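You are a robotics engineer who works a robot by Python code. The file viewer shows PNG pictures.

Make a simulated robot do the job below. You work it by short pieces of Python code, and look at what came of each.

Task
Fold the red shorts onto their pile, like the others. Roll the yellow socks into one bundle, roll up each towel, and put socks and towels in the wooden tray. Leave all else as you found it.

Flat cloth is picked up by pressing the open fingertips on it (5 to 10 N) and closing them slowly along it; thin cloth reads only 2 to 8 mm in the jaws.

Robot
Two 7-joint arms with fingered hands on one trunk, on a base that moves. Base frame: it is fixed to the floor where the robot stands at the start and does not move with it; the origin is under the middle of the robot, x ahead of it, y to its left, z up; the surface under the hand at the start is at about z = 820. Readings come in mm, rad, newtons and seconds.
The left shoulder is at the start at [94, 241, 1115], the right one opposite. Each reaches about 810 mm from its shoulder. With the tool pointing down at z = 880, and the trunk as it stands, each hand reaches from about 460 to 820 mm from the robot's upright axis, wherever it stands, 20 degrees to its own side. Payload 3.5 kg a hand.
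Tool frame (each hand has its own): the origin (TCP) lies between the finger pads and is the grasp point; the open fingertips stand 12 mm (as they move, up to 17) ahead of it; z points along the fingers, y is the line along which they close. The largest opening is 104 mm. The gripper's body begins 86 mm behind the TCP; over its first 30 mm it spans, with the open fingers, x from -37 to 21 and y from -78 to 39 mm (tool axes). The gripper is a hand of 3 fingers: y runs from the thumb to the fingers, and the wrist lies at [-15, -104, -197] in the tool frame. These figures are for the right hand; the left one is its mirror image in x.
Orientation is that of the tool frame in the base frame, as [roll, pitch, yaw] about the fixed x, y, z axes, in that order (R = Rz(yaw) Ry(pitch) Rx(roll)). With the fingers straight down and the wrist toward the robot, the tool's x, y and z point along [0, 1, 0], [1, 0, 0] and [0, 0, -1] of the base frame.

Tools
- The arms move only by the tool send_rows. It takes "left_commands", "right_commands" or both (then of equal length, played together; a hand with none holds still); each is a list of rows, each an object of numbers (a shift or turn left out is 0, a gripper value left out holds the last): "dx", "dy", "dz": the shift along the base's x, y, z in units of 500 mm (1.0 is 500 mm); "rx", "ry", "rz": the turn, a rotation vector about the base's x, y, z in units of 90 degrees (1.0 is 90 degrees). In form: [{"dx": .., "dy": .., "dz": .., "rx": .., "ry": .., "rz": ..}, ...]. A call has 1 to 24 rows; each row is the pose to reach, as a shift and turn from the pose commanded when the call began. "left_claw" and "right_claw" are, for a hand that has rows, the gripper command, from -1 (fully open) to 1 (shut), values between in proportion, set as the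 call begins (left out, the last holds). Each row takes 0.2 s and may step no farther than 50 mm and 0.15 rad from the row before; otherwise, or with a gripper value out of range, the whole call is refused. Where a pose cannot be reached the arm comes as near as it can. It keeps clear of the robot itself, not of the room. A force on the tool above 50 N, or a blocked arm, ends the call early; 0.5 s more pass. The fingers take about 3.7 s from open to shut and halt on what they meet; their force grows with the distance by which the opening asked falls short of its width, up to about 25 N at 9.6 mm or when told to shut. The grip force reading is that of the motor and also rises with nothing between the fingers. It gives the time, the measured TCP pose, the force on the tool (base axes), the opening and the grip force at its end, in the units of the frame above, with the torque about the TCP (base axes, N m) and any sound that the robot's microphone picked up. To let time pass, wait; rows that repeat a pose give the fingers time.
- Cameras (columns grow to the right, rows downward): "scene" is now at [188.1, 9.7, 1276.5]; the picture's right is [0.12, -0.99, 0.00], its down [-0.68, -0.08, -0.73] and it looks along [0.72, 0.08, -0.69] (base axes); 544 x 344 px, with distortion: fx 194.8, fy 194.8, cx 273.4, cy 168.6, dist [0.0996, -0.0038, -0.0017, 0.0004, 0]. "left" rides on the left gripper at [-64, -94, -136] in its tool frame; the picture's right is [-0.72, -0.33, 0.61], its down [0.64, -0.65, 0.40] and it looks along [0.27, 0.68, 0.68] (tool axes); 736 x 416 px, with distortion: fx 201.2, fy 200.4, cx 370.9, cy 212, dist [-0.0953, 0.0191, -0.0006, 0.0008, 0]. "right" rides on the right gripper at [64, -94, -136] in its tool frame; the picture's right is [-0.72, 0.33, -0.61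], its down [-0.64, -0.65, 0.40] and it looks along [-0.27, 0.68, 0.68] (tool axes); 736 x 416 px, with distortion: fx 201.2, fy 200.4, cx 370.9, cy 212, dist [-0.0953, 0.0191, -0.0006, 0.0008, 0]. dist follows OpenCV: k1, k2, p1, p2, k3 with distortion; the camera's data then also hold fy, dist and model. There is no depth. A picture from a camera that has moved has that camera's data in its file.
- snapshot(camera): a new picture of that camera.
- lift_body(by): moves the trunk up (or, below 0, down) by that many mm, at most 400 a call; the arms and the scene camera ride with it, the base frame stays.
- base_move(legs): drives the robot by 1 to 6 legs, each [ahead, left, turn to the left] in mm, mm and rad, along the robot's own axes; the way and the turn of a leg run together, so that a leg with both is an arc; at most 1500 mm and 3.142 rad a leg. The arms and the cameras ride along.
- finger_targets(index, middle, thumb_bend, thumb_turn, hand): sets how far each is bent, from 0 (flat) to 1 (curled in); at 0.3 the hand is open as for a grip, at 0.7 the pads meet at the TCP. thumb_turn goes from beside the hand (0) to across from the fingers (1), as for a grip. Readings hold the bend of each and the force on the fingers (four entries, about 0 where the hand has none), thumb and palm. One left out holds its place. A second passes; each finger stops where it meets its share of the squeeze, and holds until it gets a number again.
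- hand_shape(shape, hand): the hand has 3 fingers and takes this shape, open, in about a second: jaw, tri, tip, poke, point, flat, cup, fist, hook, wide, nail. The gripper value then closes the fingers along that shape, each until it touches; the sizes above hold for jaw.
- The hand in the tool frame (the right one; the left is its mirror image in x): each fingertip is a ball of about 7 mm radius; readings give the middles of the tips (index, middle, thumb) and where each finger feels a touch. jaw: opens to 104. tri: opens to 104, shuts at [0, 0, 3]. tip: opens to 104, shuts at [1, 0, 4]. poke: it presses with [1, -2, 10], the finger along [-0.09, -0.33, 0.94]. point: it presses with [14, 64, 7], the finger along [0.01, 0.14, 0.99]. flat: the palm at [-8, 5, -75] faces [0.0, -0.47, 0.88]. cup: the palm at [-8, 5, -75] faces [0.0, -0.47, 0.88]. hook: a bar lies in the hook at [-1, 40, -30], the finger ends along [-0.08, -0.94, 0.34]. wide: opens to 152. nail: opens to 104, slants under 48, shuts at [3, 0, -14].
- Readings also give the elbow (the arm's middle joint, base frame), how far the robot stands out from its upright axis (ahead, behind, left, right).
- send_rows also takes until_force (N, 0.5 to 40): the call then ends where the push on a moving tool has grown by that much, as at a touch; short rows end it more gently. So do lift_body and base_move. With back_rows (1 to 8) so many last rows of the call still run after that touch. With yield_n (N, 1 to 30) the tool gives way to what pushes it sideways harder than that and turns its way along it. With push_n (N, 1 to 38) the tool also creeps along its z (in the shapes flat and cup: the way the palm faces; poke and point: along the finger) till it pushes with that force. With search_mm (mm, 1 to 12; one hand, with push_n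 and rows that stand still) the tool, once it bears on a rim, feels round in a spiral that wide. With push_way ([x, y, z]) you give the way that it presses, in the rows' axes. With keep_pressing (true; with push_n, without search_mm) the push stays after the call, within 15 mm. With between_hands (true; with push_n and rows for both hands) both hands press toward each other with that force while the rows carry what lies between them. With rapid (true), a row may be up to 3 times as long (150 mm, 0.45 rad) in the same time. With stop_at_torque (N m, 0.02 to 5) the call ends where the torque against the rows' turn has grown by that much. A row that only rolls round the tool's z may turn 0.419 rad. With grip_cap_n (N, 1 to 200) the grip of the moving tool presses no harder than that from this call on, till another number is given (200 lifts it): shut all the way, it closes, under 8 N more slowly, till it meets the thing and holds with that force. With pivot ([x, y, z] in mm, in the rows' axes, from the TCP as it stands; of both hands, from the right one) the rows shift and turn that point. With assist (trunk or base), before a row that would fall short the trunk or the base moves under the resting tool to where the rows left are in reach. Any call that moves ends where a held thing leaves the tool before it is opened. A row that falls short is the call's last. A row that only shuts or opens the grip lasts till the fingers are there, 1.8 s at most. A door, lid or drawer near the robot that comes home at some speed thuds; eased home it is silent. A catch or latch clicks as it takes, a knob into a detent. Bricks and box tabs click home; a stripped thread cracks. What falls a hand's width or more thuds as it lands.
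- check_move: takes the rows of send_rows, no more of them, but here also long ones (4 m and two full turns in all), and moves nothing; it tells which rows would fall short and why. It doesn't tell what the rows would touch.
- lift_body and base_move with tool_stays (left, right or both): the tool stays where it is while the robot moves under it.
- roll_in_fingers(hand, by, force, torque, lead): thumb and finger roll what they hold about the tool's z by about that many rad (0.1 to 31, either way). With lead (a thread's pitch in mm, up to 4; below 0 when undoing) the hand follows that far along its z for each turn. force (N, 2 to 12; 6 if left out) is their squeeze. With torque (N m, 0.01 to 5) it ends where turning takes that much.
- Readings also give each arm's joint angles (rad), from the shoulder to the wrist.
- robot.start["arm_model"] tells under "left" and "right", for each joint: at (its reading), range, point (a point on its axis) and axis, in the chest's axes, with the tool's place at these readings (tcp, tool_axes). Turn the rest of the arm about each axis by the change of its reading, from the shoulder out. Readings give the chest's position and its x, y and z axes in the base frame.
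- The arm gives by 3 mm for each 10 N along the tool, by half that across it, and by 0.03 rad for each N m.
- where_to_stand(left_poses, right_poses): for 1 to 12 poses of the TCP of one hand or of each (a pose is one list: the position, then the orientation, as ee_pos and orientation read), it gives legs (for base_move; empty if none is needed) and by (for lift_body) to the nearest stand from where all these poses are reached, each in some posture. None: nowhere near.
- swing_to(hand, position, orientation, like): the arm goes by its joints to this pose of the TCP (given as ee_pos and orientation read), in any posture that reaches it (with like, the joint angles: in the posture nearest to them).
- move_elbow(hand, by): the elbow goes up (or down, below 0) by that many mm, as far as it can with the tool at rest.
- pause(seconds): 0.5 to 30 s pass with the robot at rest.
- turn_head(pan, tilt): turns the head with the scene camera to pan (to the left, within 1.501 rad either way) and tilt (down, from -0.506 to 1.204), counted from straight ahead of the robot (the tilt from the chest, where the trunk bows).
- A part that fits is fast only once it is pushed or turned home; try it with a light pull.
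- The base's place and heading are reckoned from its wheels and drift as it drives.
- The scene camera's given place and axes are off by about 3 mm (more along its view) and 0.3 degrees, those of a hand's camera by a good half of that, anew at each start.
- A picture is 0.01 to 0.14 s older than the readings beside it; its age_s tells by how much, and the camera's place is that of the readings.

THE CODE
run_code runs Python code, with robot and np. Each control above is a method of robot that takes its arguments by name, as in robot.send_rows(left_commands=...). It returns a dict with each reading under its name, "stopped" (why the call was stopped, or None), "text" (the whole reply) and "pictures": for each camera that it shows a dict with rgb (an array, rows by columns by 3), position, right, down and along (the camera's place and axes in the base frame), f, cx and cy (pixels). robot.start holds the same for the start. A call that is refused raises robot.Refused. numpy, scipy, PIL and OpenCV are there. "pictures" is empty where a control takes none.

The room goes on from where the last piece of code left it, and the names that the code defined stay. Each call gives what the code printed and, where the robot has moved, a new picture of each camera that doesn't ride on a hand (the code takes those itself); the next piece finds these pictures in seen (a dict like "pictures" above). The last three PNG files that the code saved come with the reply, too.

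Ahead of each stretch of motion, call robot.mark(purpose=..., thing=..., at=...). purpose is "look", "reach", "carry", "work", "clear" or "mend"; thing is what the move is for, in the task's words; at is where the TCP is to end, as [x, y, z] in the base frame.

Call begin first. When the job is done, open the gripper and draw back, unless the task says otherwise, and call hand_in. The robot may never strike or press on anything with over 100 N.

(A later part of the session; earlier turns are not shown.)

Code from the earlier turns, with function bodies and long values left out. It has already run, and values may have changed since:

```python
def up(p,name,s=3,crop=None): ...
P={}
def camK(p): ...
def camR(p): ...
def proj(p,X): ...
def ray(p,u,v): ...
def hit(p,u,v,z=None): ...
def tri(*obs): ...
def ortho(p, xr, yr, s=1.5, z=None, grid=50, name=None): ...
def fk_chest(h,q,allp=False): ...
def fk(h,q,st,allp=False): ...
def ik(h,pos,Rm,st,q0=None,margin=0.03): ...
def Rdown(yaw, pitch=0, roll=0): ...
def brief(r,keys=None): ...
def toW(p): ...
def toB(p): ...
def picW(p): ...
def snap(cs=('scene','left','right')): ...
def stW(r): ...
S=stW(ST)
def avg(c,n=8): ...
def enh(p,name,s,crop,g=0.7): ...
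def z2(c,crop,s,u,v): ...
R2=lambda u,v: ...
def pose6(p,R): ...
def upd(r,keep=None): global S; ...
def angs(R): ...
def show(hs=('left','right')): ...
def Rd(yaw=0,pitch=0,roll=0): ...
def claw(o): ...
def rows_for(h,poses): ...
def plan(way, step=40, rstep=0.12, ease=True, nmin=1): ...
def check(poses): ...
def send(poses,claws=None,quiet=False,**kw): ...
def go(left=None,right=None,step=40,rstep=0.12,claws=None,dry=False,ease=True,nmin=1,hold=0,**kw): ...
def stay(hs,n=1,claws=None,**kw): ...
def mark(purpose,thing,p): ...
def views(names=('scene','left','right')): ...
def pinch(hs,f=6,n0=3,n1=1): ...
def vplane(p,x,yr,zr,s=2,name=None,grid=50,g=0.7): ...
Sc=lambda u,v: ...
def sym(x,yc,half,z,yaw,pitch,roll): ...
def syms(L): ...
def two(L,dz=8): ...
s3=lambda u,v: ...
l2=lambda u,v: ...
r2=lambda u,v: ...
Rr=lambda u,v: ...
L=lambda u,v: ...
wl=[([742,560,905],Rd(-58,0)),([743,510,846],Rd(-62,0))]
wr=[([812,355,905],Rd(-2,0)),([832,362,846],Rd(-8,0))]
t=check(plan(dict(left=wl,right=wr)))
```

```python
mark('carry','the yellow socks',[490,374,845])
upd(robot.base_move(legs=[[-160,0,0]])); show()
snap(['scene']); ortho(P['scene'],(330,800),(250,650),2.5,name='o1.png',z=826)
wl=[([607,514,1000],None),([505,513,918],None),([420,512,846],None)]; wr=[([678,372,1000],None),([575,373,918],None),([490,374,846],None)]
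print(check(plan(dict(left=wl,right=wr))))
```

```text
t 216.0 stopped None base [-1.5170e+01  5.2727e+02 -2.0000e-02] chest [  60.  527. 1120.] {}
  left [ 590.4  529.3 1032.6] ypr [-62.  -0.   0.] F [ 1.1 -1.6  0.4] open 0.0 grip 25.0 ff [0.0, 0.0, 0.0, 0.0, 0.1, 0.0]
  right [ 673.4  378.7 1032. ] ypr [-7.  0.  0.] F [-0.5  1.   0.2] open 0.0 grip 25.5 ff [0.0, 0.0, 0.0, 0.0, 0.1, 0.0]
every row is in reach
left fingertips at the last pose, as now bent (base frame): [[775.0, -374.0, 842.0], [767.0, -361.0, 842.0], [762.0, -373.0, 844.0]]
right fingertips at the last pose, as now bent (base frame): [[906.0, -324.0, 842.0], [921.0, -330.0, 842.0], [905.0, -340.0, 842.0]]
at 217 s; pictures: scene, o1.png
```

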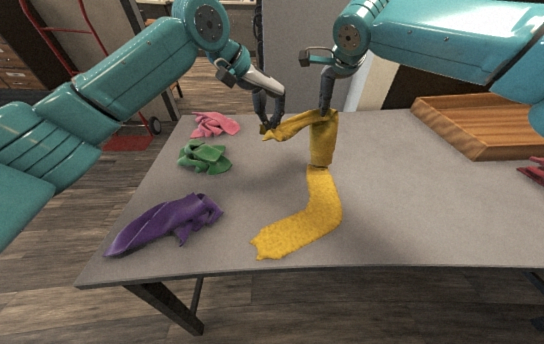

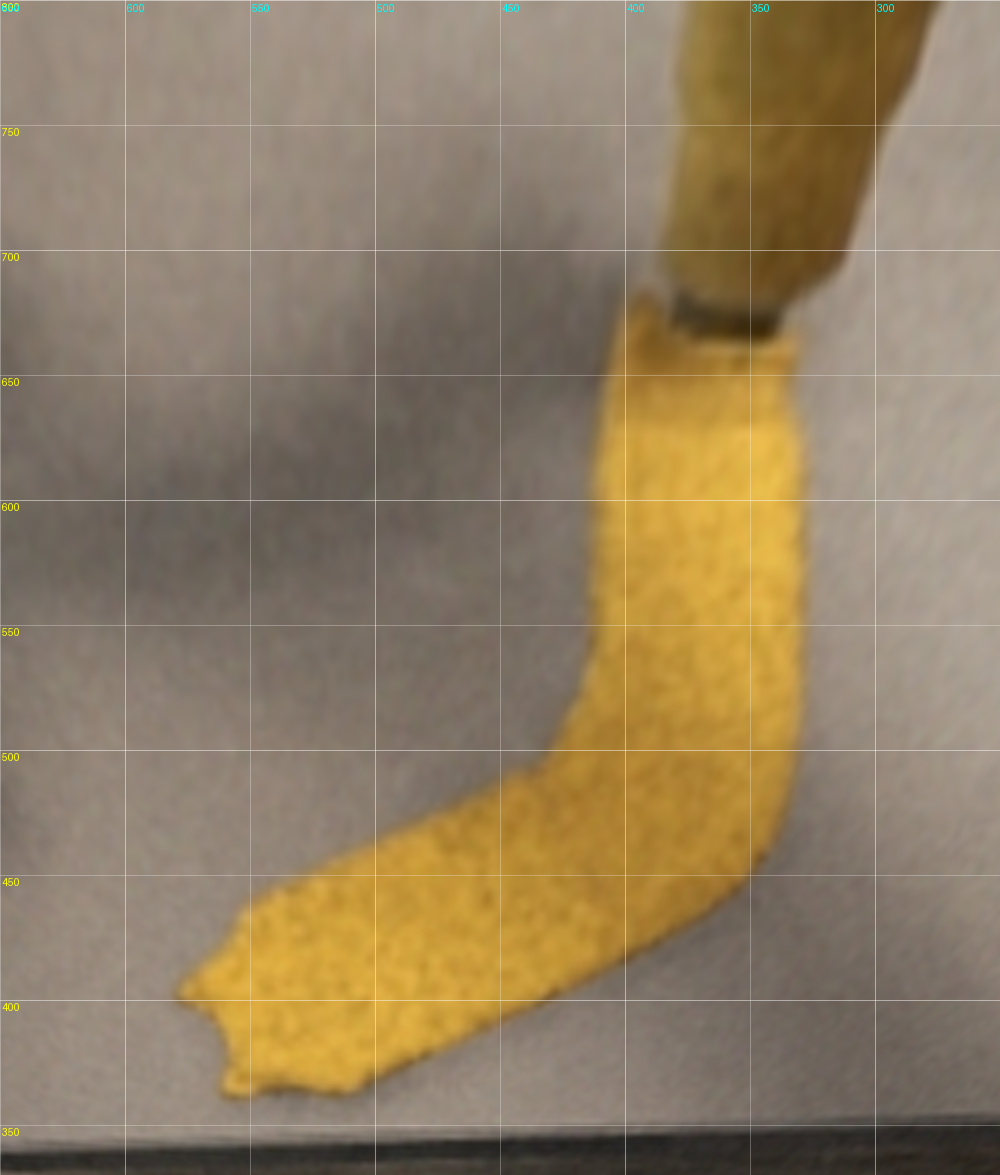

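```python
import inspect
P=snap(['scene','left','right']) if False else None
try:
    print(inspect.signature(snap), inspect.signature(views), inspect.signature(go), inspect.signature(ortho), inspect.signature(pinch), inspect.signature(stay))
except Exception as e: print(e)
print(wl,wr)
show()
```

```text
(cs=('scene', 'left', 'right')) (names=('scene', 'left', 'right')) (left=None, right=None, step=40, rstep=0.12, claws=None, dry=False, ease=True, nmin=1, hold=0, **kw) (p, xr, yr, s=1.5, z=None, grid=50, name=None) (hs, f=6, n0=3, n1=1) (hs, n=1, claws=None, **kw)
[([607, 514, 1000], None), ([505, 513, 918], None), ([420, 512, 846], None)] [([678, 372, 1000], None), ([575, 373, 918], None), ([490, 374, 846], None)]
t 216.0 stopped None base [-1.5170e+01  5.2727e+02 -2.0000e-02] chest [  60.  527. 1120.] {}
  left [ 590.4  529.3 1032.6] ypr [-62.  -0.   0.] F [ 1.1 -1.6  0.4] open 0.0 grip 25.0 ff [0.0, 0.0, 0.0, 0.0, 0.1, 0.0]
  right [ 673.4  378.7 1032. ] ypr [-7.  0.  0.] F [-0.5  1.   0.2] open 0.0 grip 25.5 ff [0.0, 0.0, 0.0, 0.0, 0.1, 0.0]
at 217 s; pictures: none, as the robot has not moved
```

```python
views()
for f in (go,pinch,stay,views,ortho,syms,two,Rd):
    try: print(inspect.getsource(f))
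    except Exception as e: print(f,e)
```

```text
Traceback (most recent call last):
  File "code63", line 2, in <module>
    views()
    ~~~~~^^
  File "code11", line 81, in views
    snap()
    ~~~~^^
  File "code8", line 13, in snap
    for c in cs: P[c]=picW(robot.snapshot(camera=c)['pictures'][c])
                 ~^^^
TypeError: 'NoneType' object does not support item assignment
at 218 s; pictures: none, as the robot has not moved
```

```python
P={}
views()
print(S['left_p'],S['right_p'])
```

```text
[ 590.38761191  529.33506185 1032.6       ] [ 673.41370094  378.68540688 1032.        ]
at 218 s; pictures: o1.png, o2.png, o3.png
```

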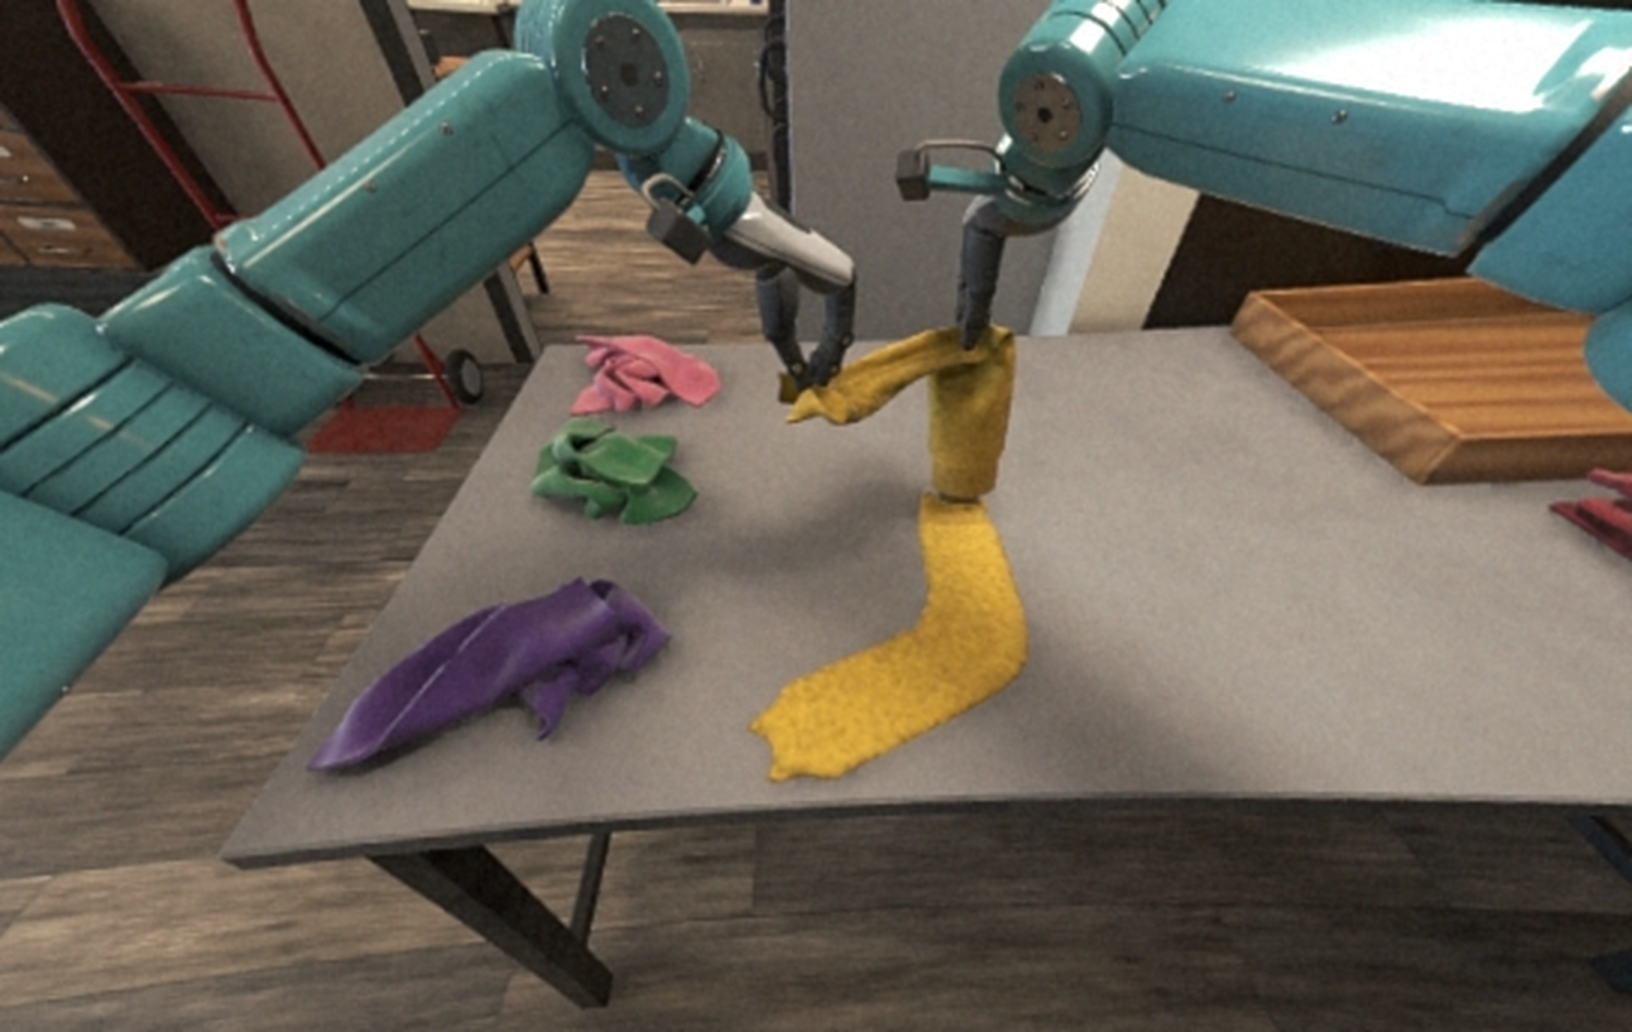

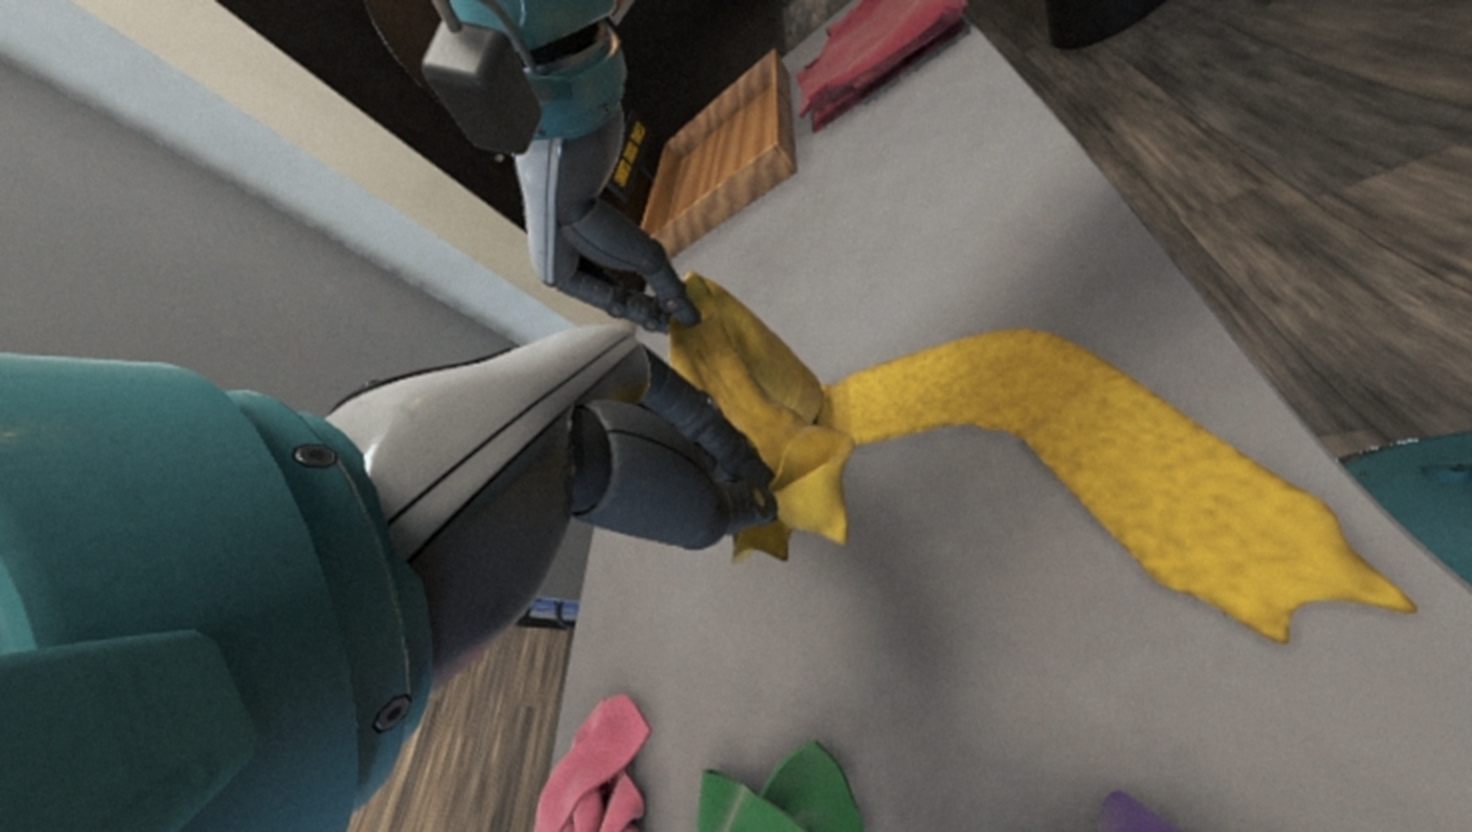

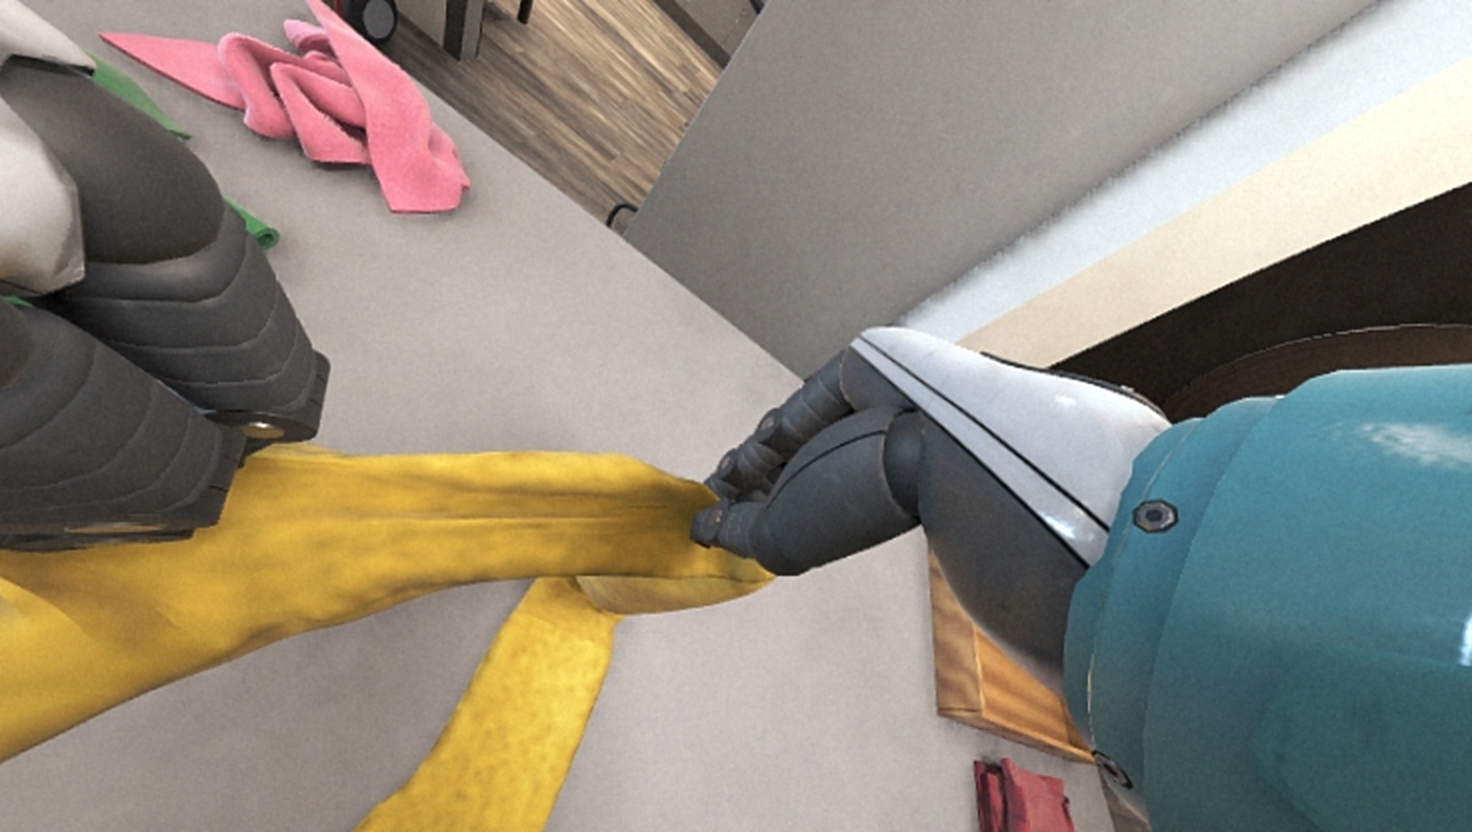

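```python
wl=[([607,526,1000],None),([505,517,918],None),([420,512,846],None)]
wr=[([678,386,1000],None),([575,377,918],None),([490,374,846],None)]
mark('carry','yellow socks',[490,374,846])
go(left=wl,right=wr,step=25)
views()
```

```text
t 220.8 stopped None base [-1.5680e+01  5.2729e+02 -2.0000e-02] chest [  59.  527. 1121.] {}
  left [419.8 511.9 846.2] ypr [-62.   0.  -0.] F [ 1.3 -0.5  0.2] open 0.0 grip 25.0 ff [0.0, 0.1, 0.0, 0.0, 0.0, 0.0]
  right [490.1 373.9 846.1] ypr [-7.  0.  0.] F [-0.   0.2  0.2] open 0.0 grip 24.8 ff [0.0, 0.1, 0.0, 0.0, 0.1, 0.0]
  >> left joints allow a turn about the tool's z of: [2.967, -1.571]
  >> right joints allow a turn about the tool's z of: [1.571, -1.047]
at 221 s; pictures: scene, o1.png, o2.png, o3.png
```

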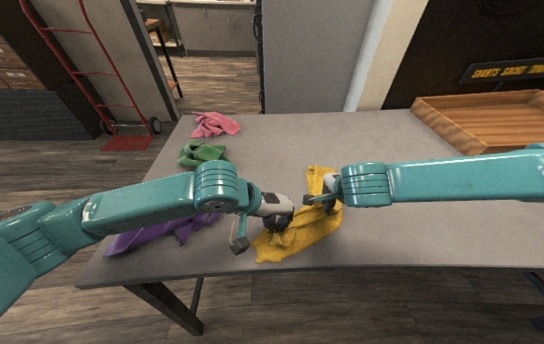

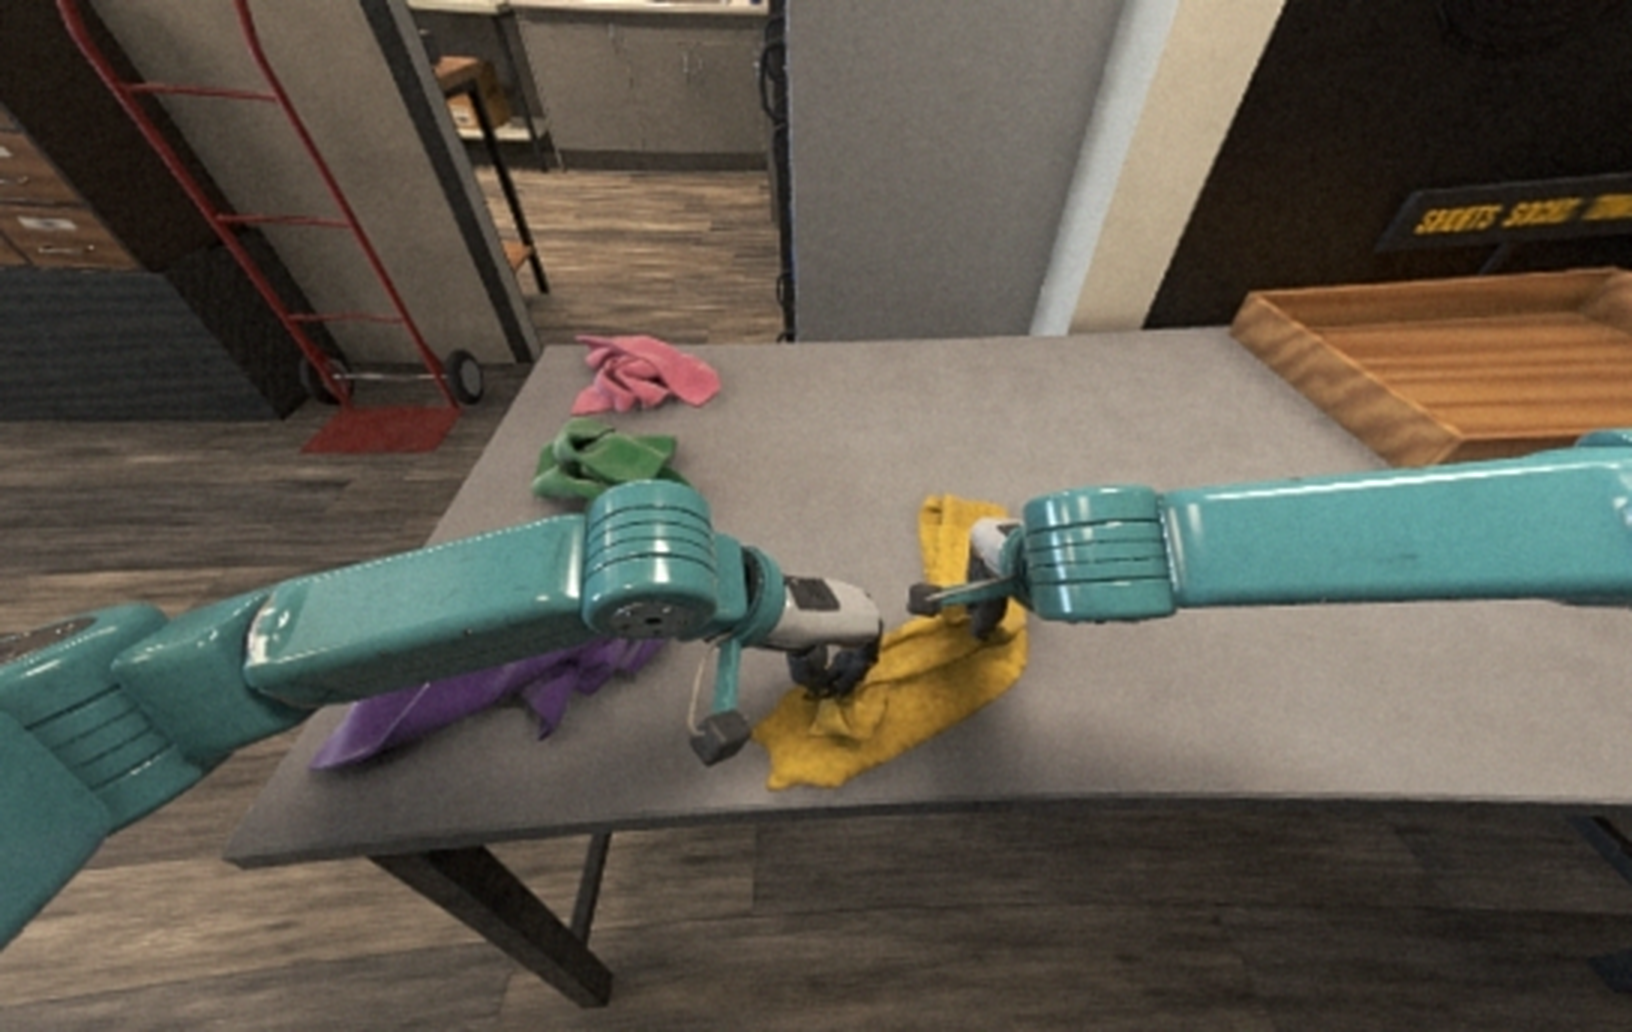

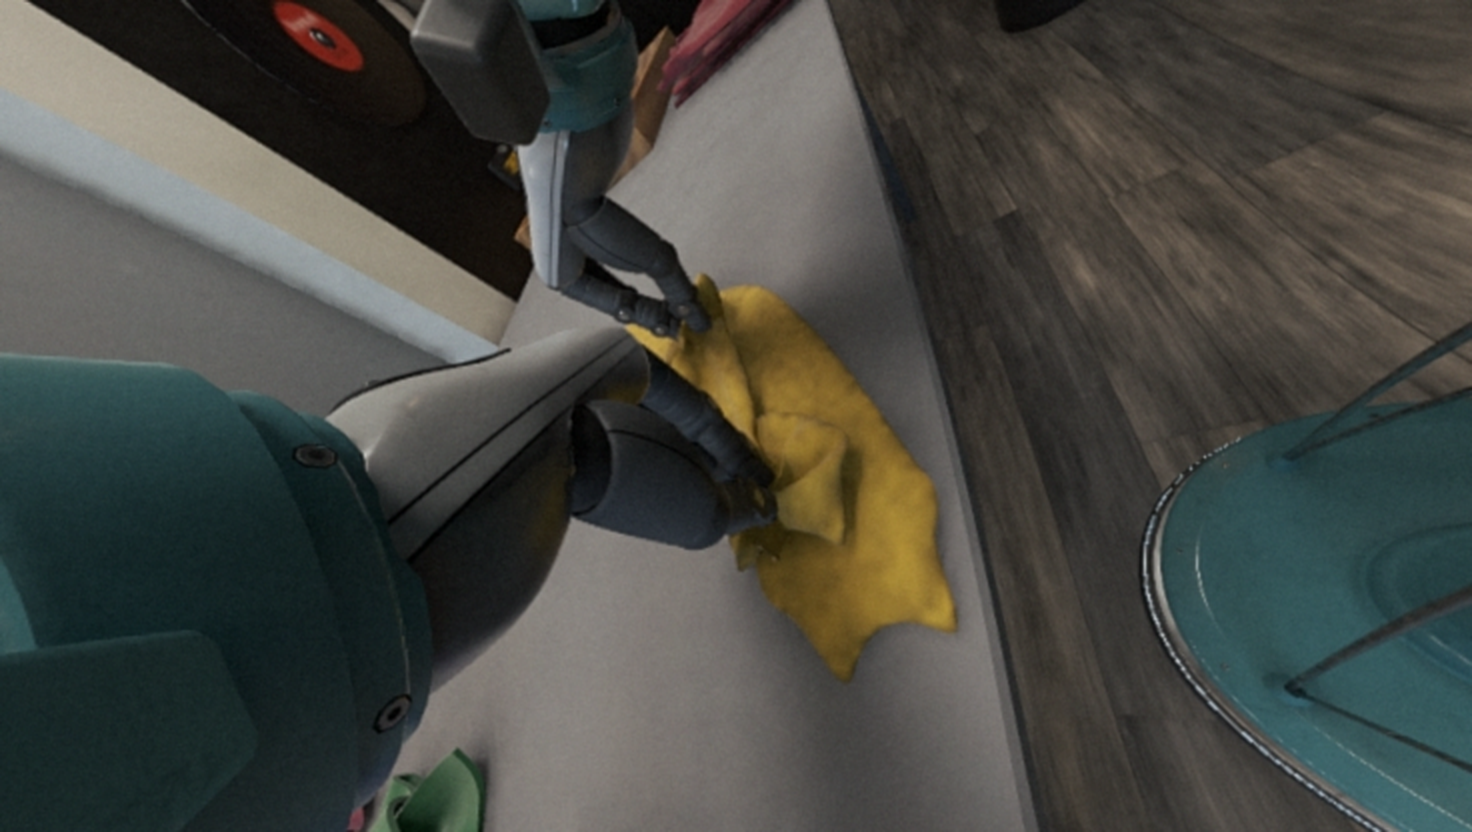

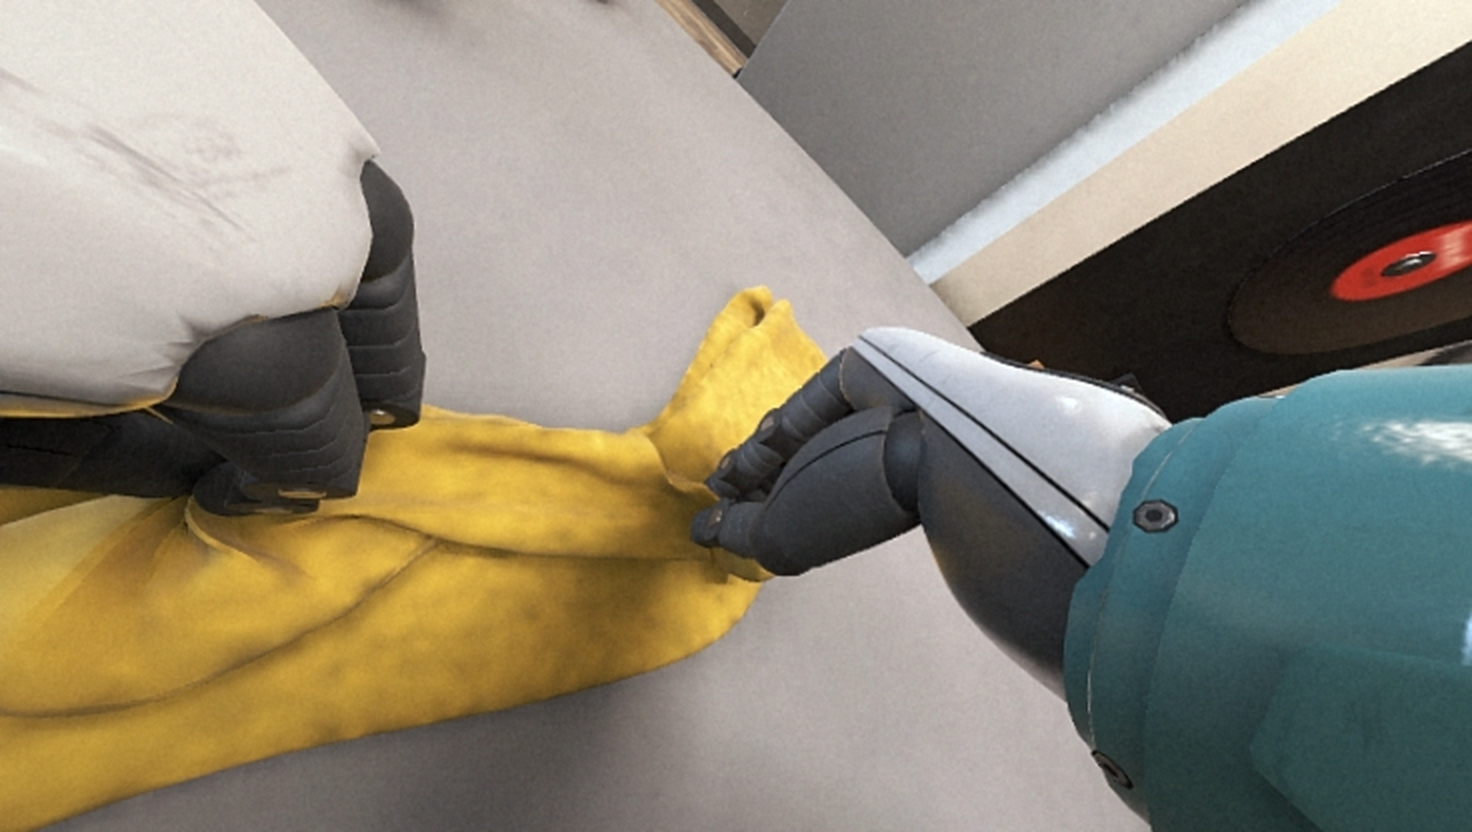

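```python
ortho(P['scene'],(320,720),(280,640),2.5,z=826,grid=50,name='o1.png')
ortho(P['left'],(320,720),(280,640),2.5,z=826,grid=50,name='o2.png')
ortho(P['right'],(320,720),(280,640),2.5,z=826,grid=50,name='o3.png')
```

```text
at 221 s; pictures: o1.png, o2.png, o3.png
```

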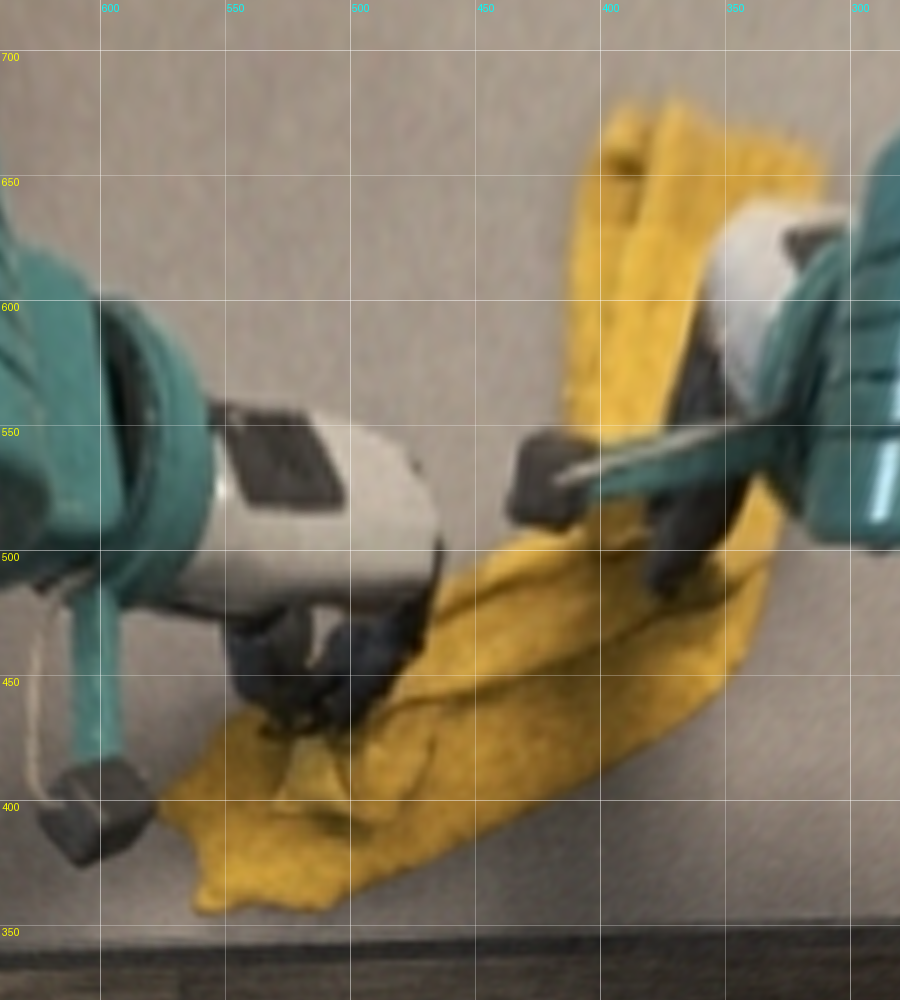

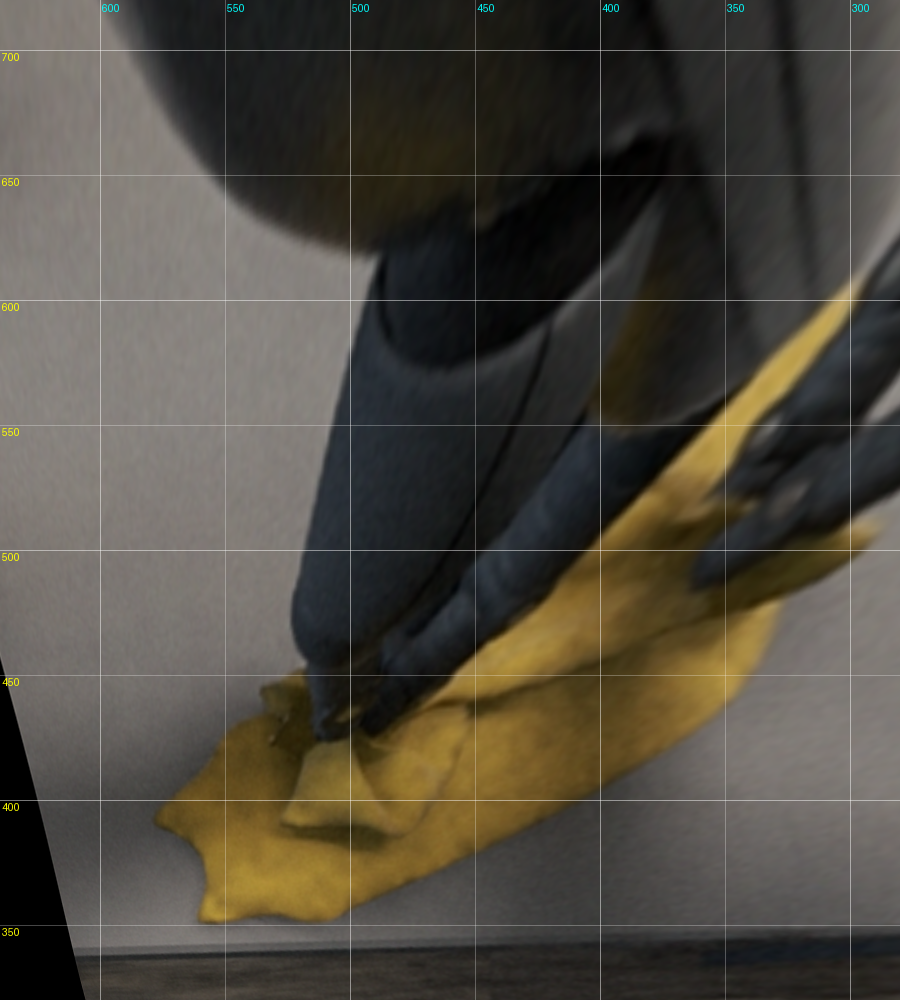

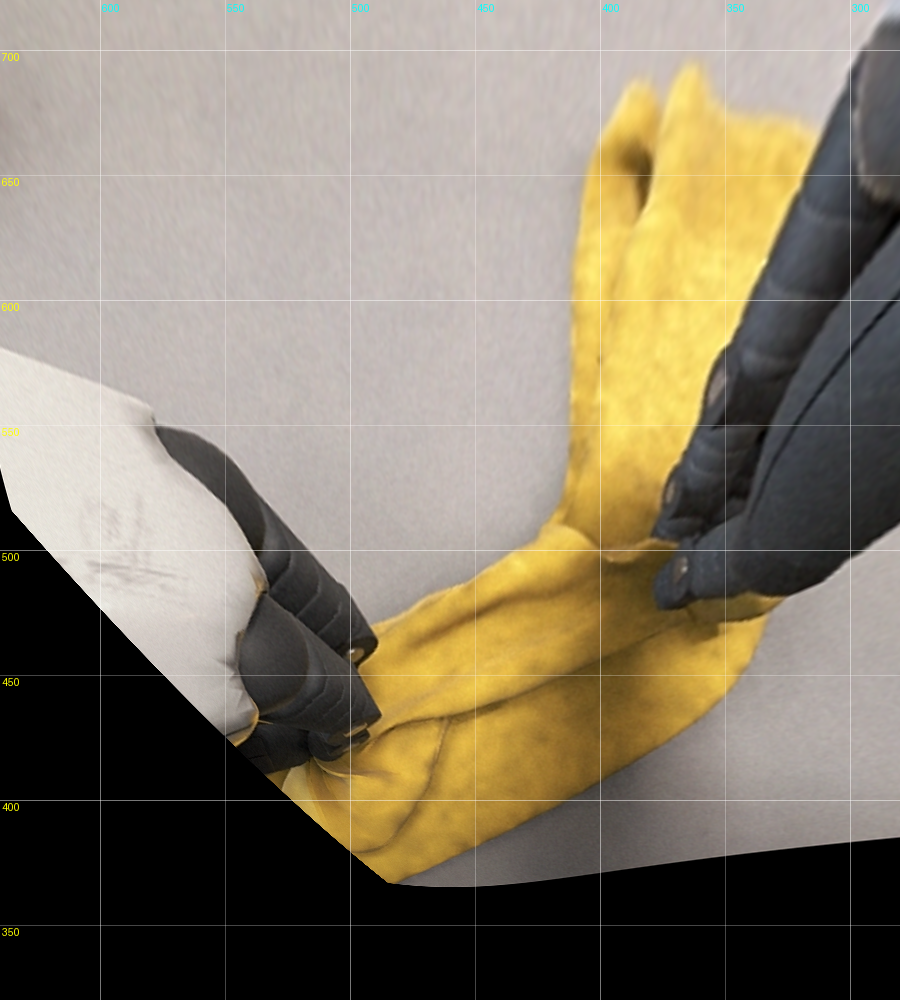

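```python
mark('carry','yellow socks',[477,380,841])
go(left=[([406,523,842],None)],right=[([477,380,841],None)],step=10,quiet=True)
mark('clear','yellow socks',[470,300,960])
stay(['left','right'],2,claws={'left':42,'right':42},quiet=True)
go(left=[([403,528,865],None),([392,560,900],Rd(-64,0,0))],right=[([477,378,868],None),([480,300,950],Rd(0,0,0))],step=25)
views()
```

```text
t 225.1 stopped None base [-1.5680e+01  5.2729e+02 -2.0000e-02] chest [  59.  527. 1121.] {}
  left [392.1 559.8 900.1] ypr [-64.   0.   0.] F [ 0.7 -0.4  0.2] open 42.2 grip 0.1 ff [0.1, 0.1, 0.0, 0.1, 0.1, 0.0]
  right [480.  299.7 950.4] ypr [ 0. -0. -0.] F [-0.2  0.5  0.5] open 41.1 grip 0.0 ff [0.0, 0.0, 0.1, 0.0, 0.1, 0.0]
  >> left joints allow a turn about the tool's z of: [3.491, -2.269]
  >> right joints allow a turn about the tool's z of: [2.269, -3.84]
at 225 s; pictures: scene, o1.png, o2.png, o3.png
```

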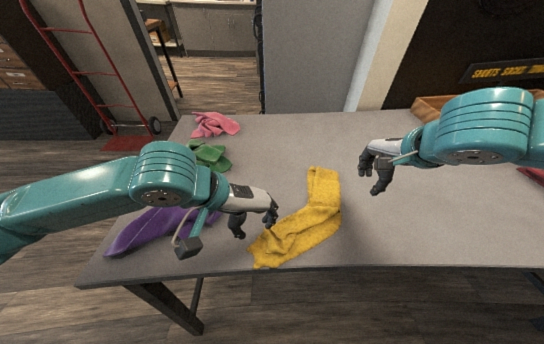

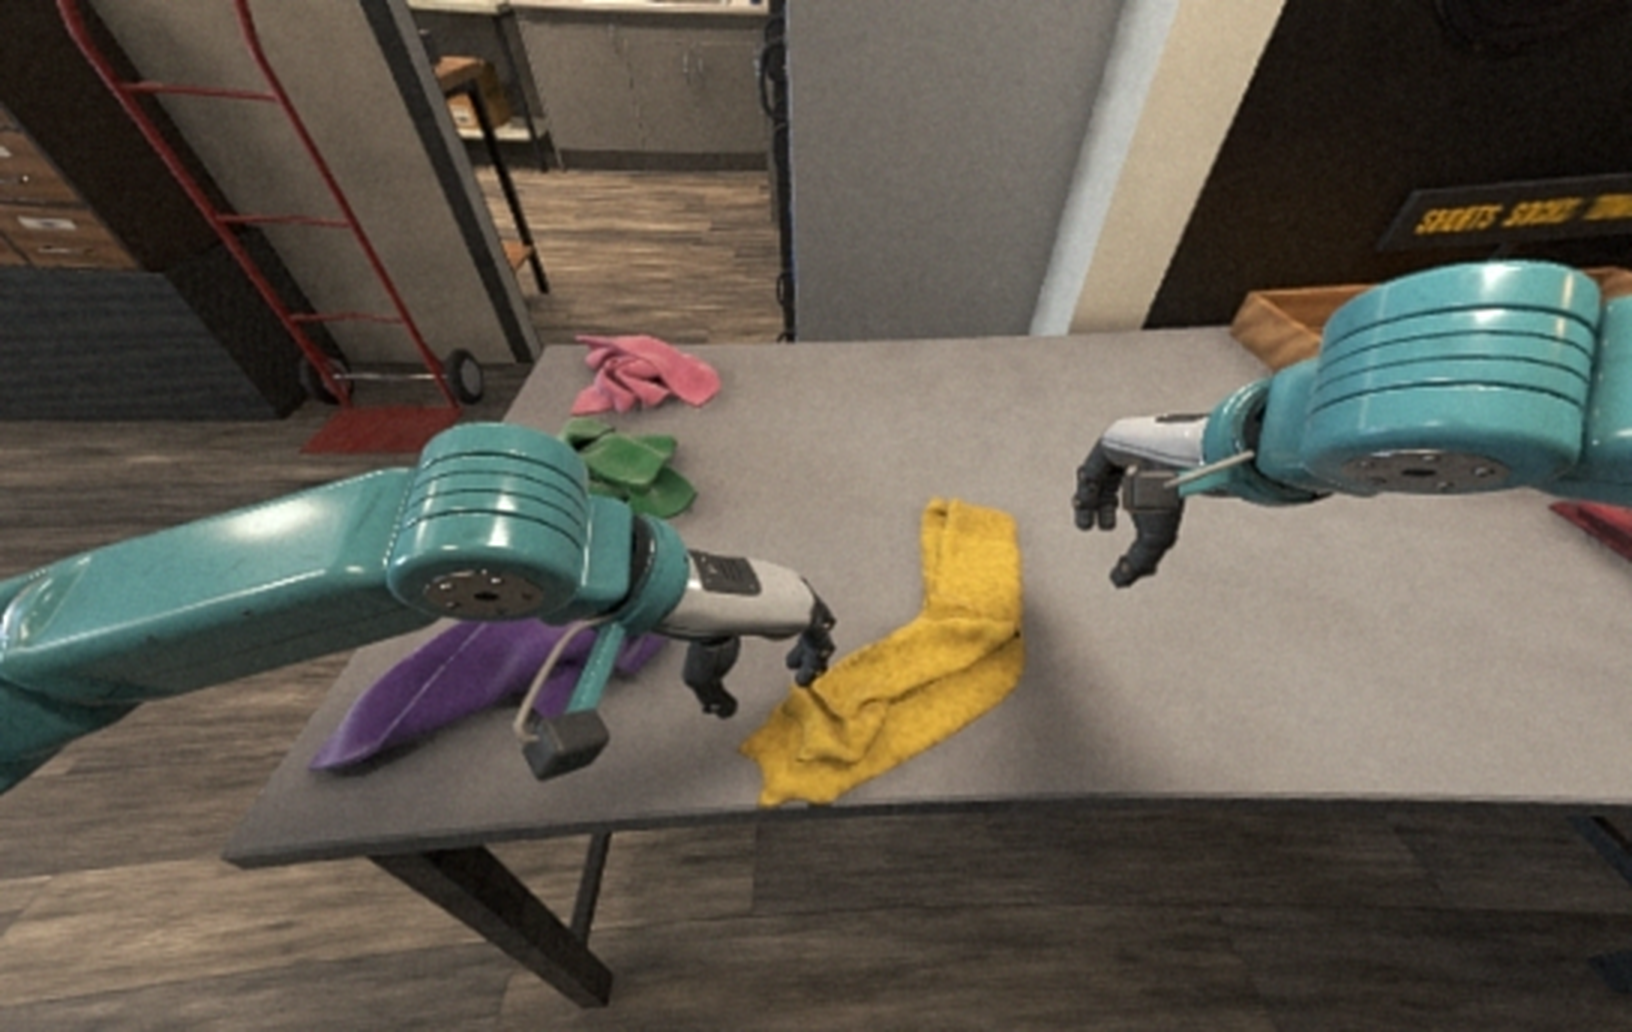

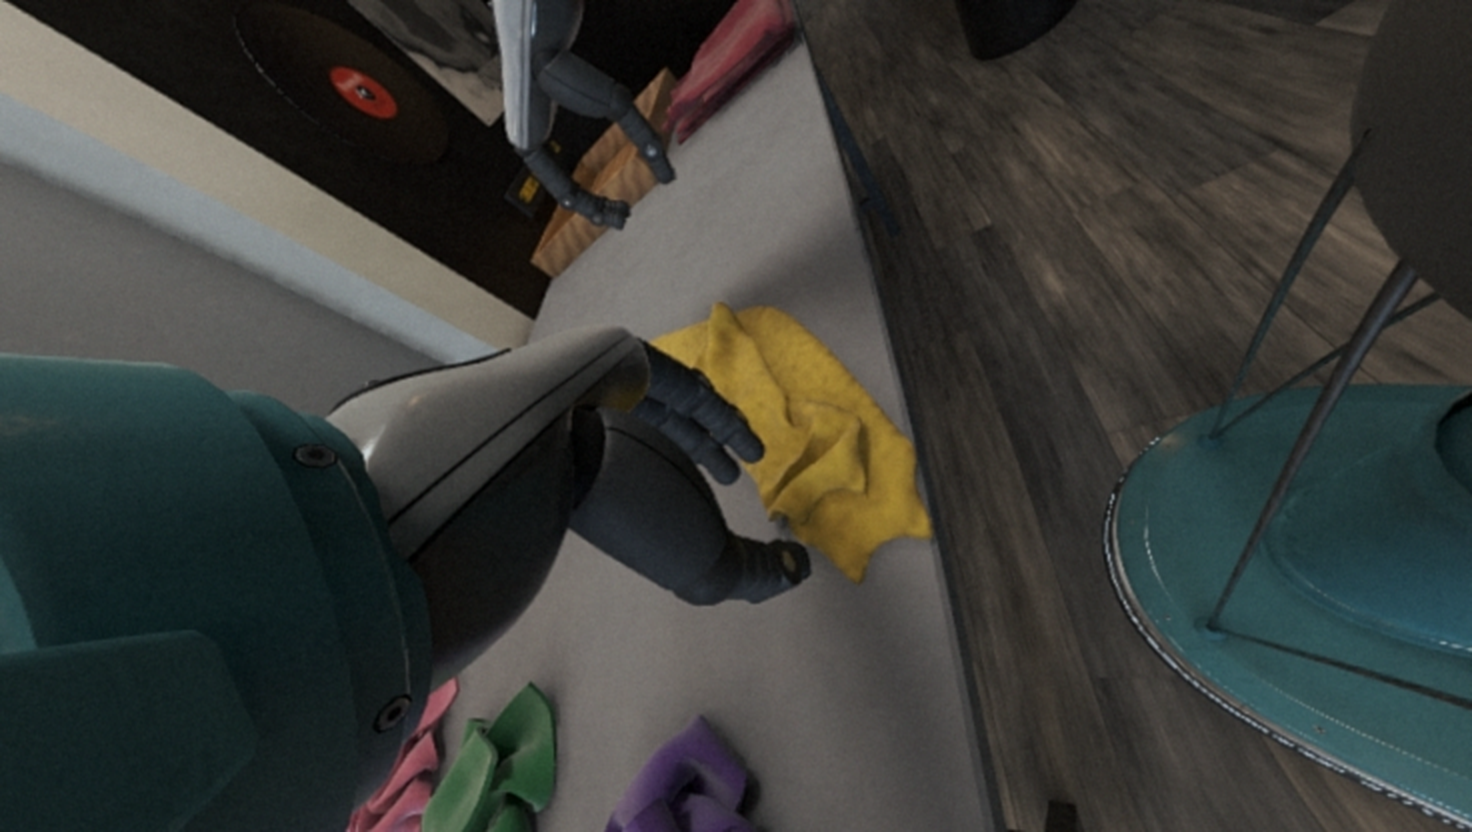

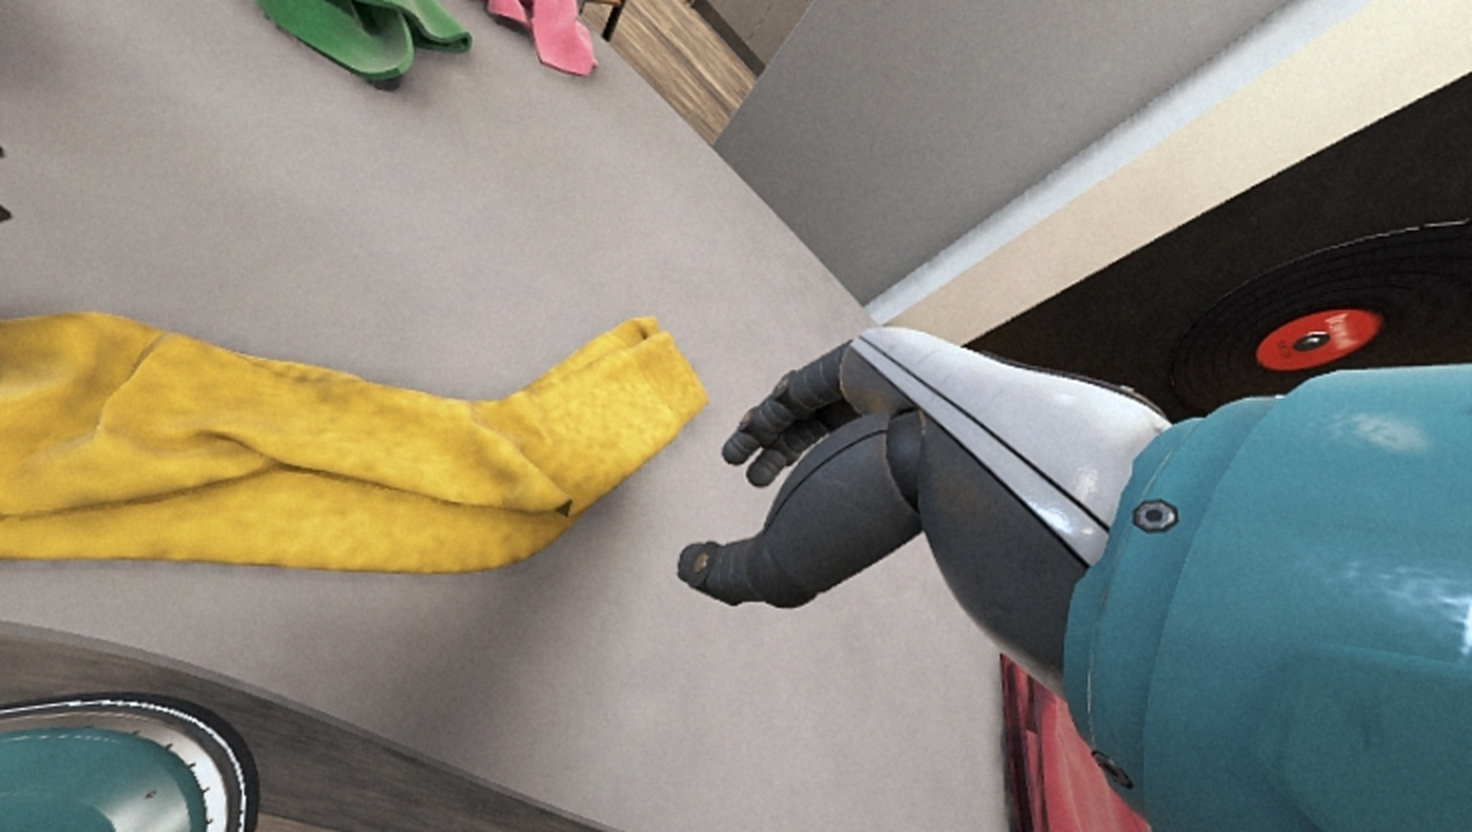

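```python
ortho(avg('scene',4),(320,720),(280,640),2.5,z=826,grid=50,name='o1.png')
ortho(avg('left',4),(320,540),(400,640),4,z=826,grid=20,name='o2.png')
ortho(avg('right',3),(320,720),(280,640),2.5,z=826,grid=50,name='o3.png')
print(S['left_fingertips'])
```

```text
scene noise 2.4517285111719107
left noise 1.9779418809225195
right noise 3.1930033706103678
[[-6.5, 29.2, 4.1], [10.4, 28.5, 3.9], [0.0, -30.2, 3.4]]
at 225 s; pictures: o1.png, o2.png, o3.png
```

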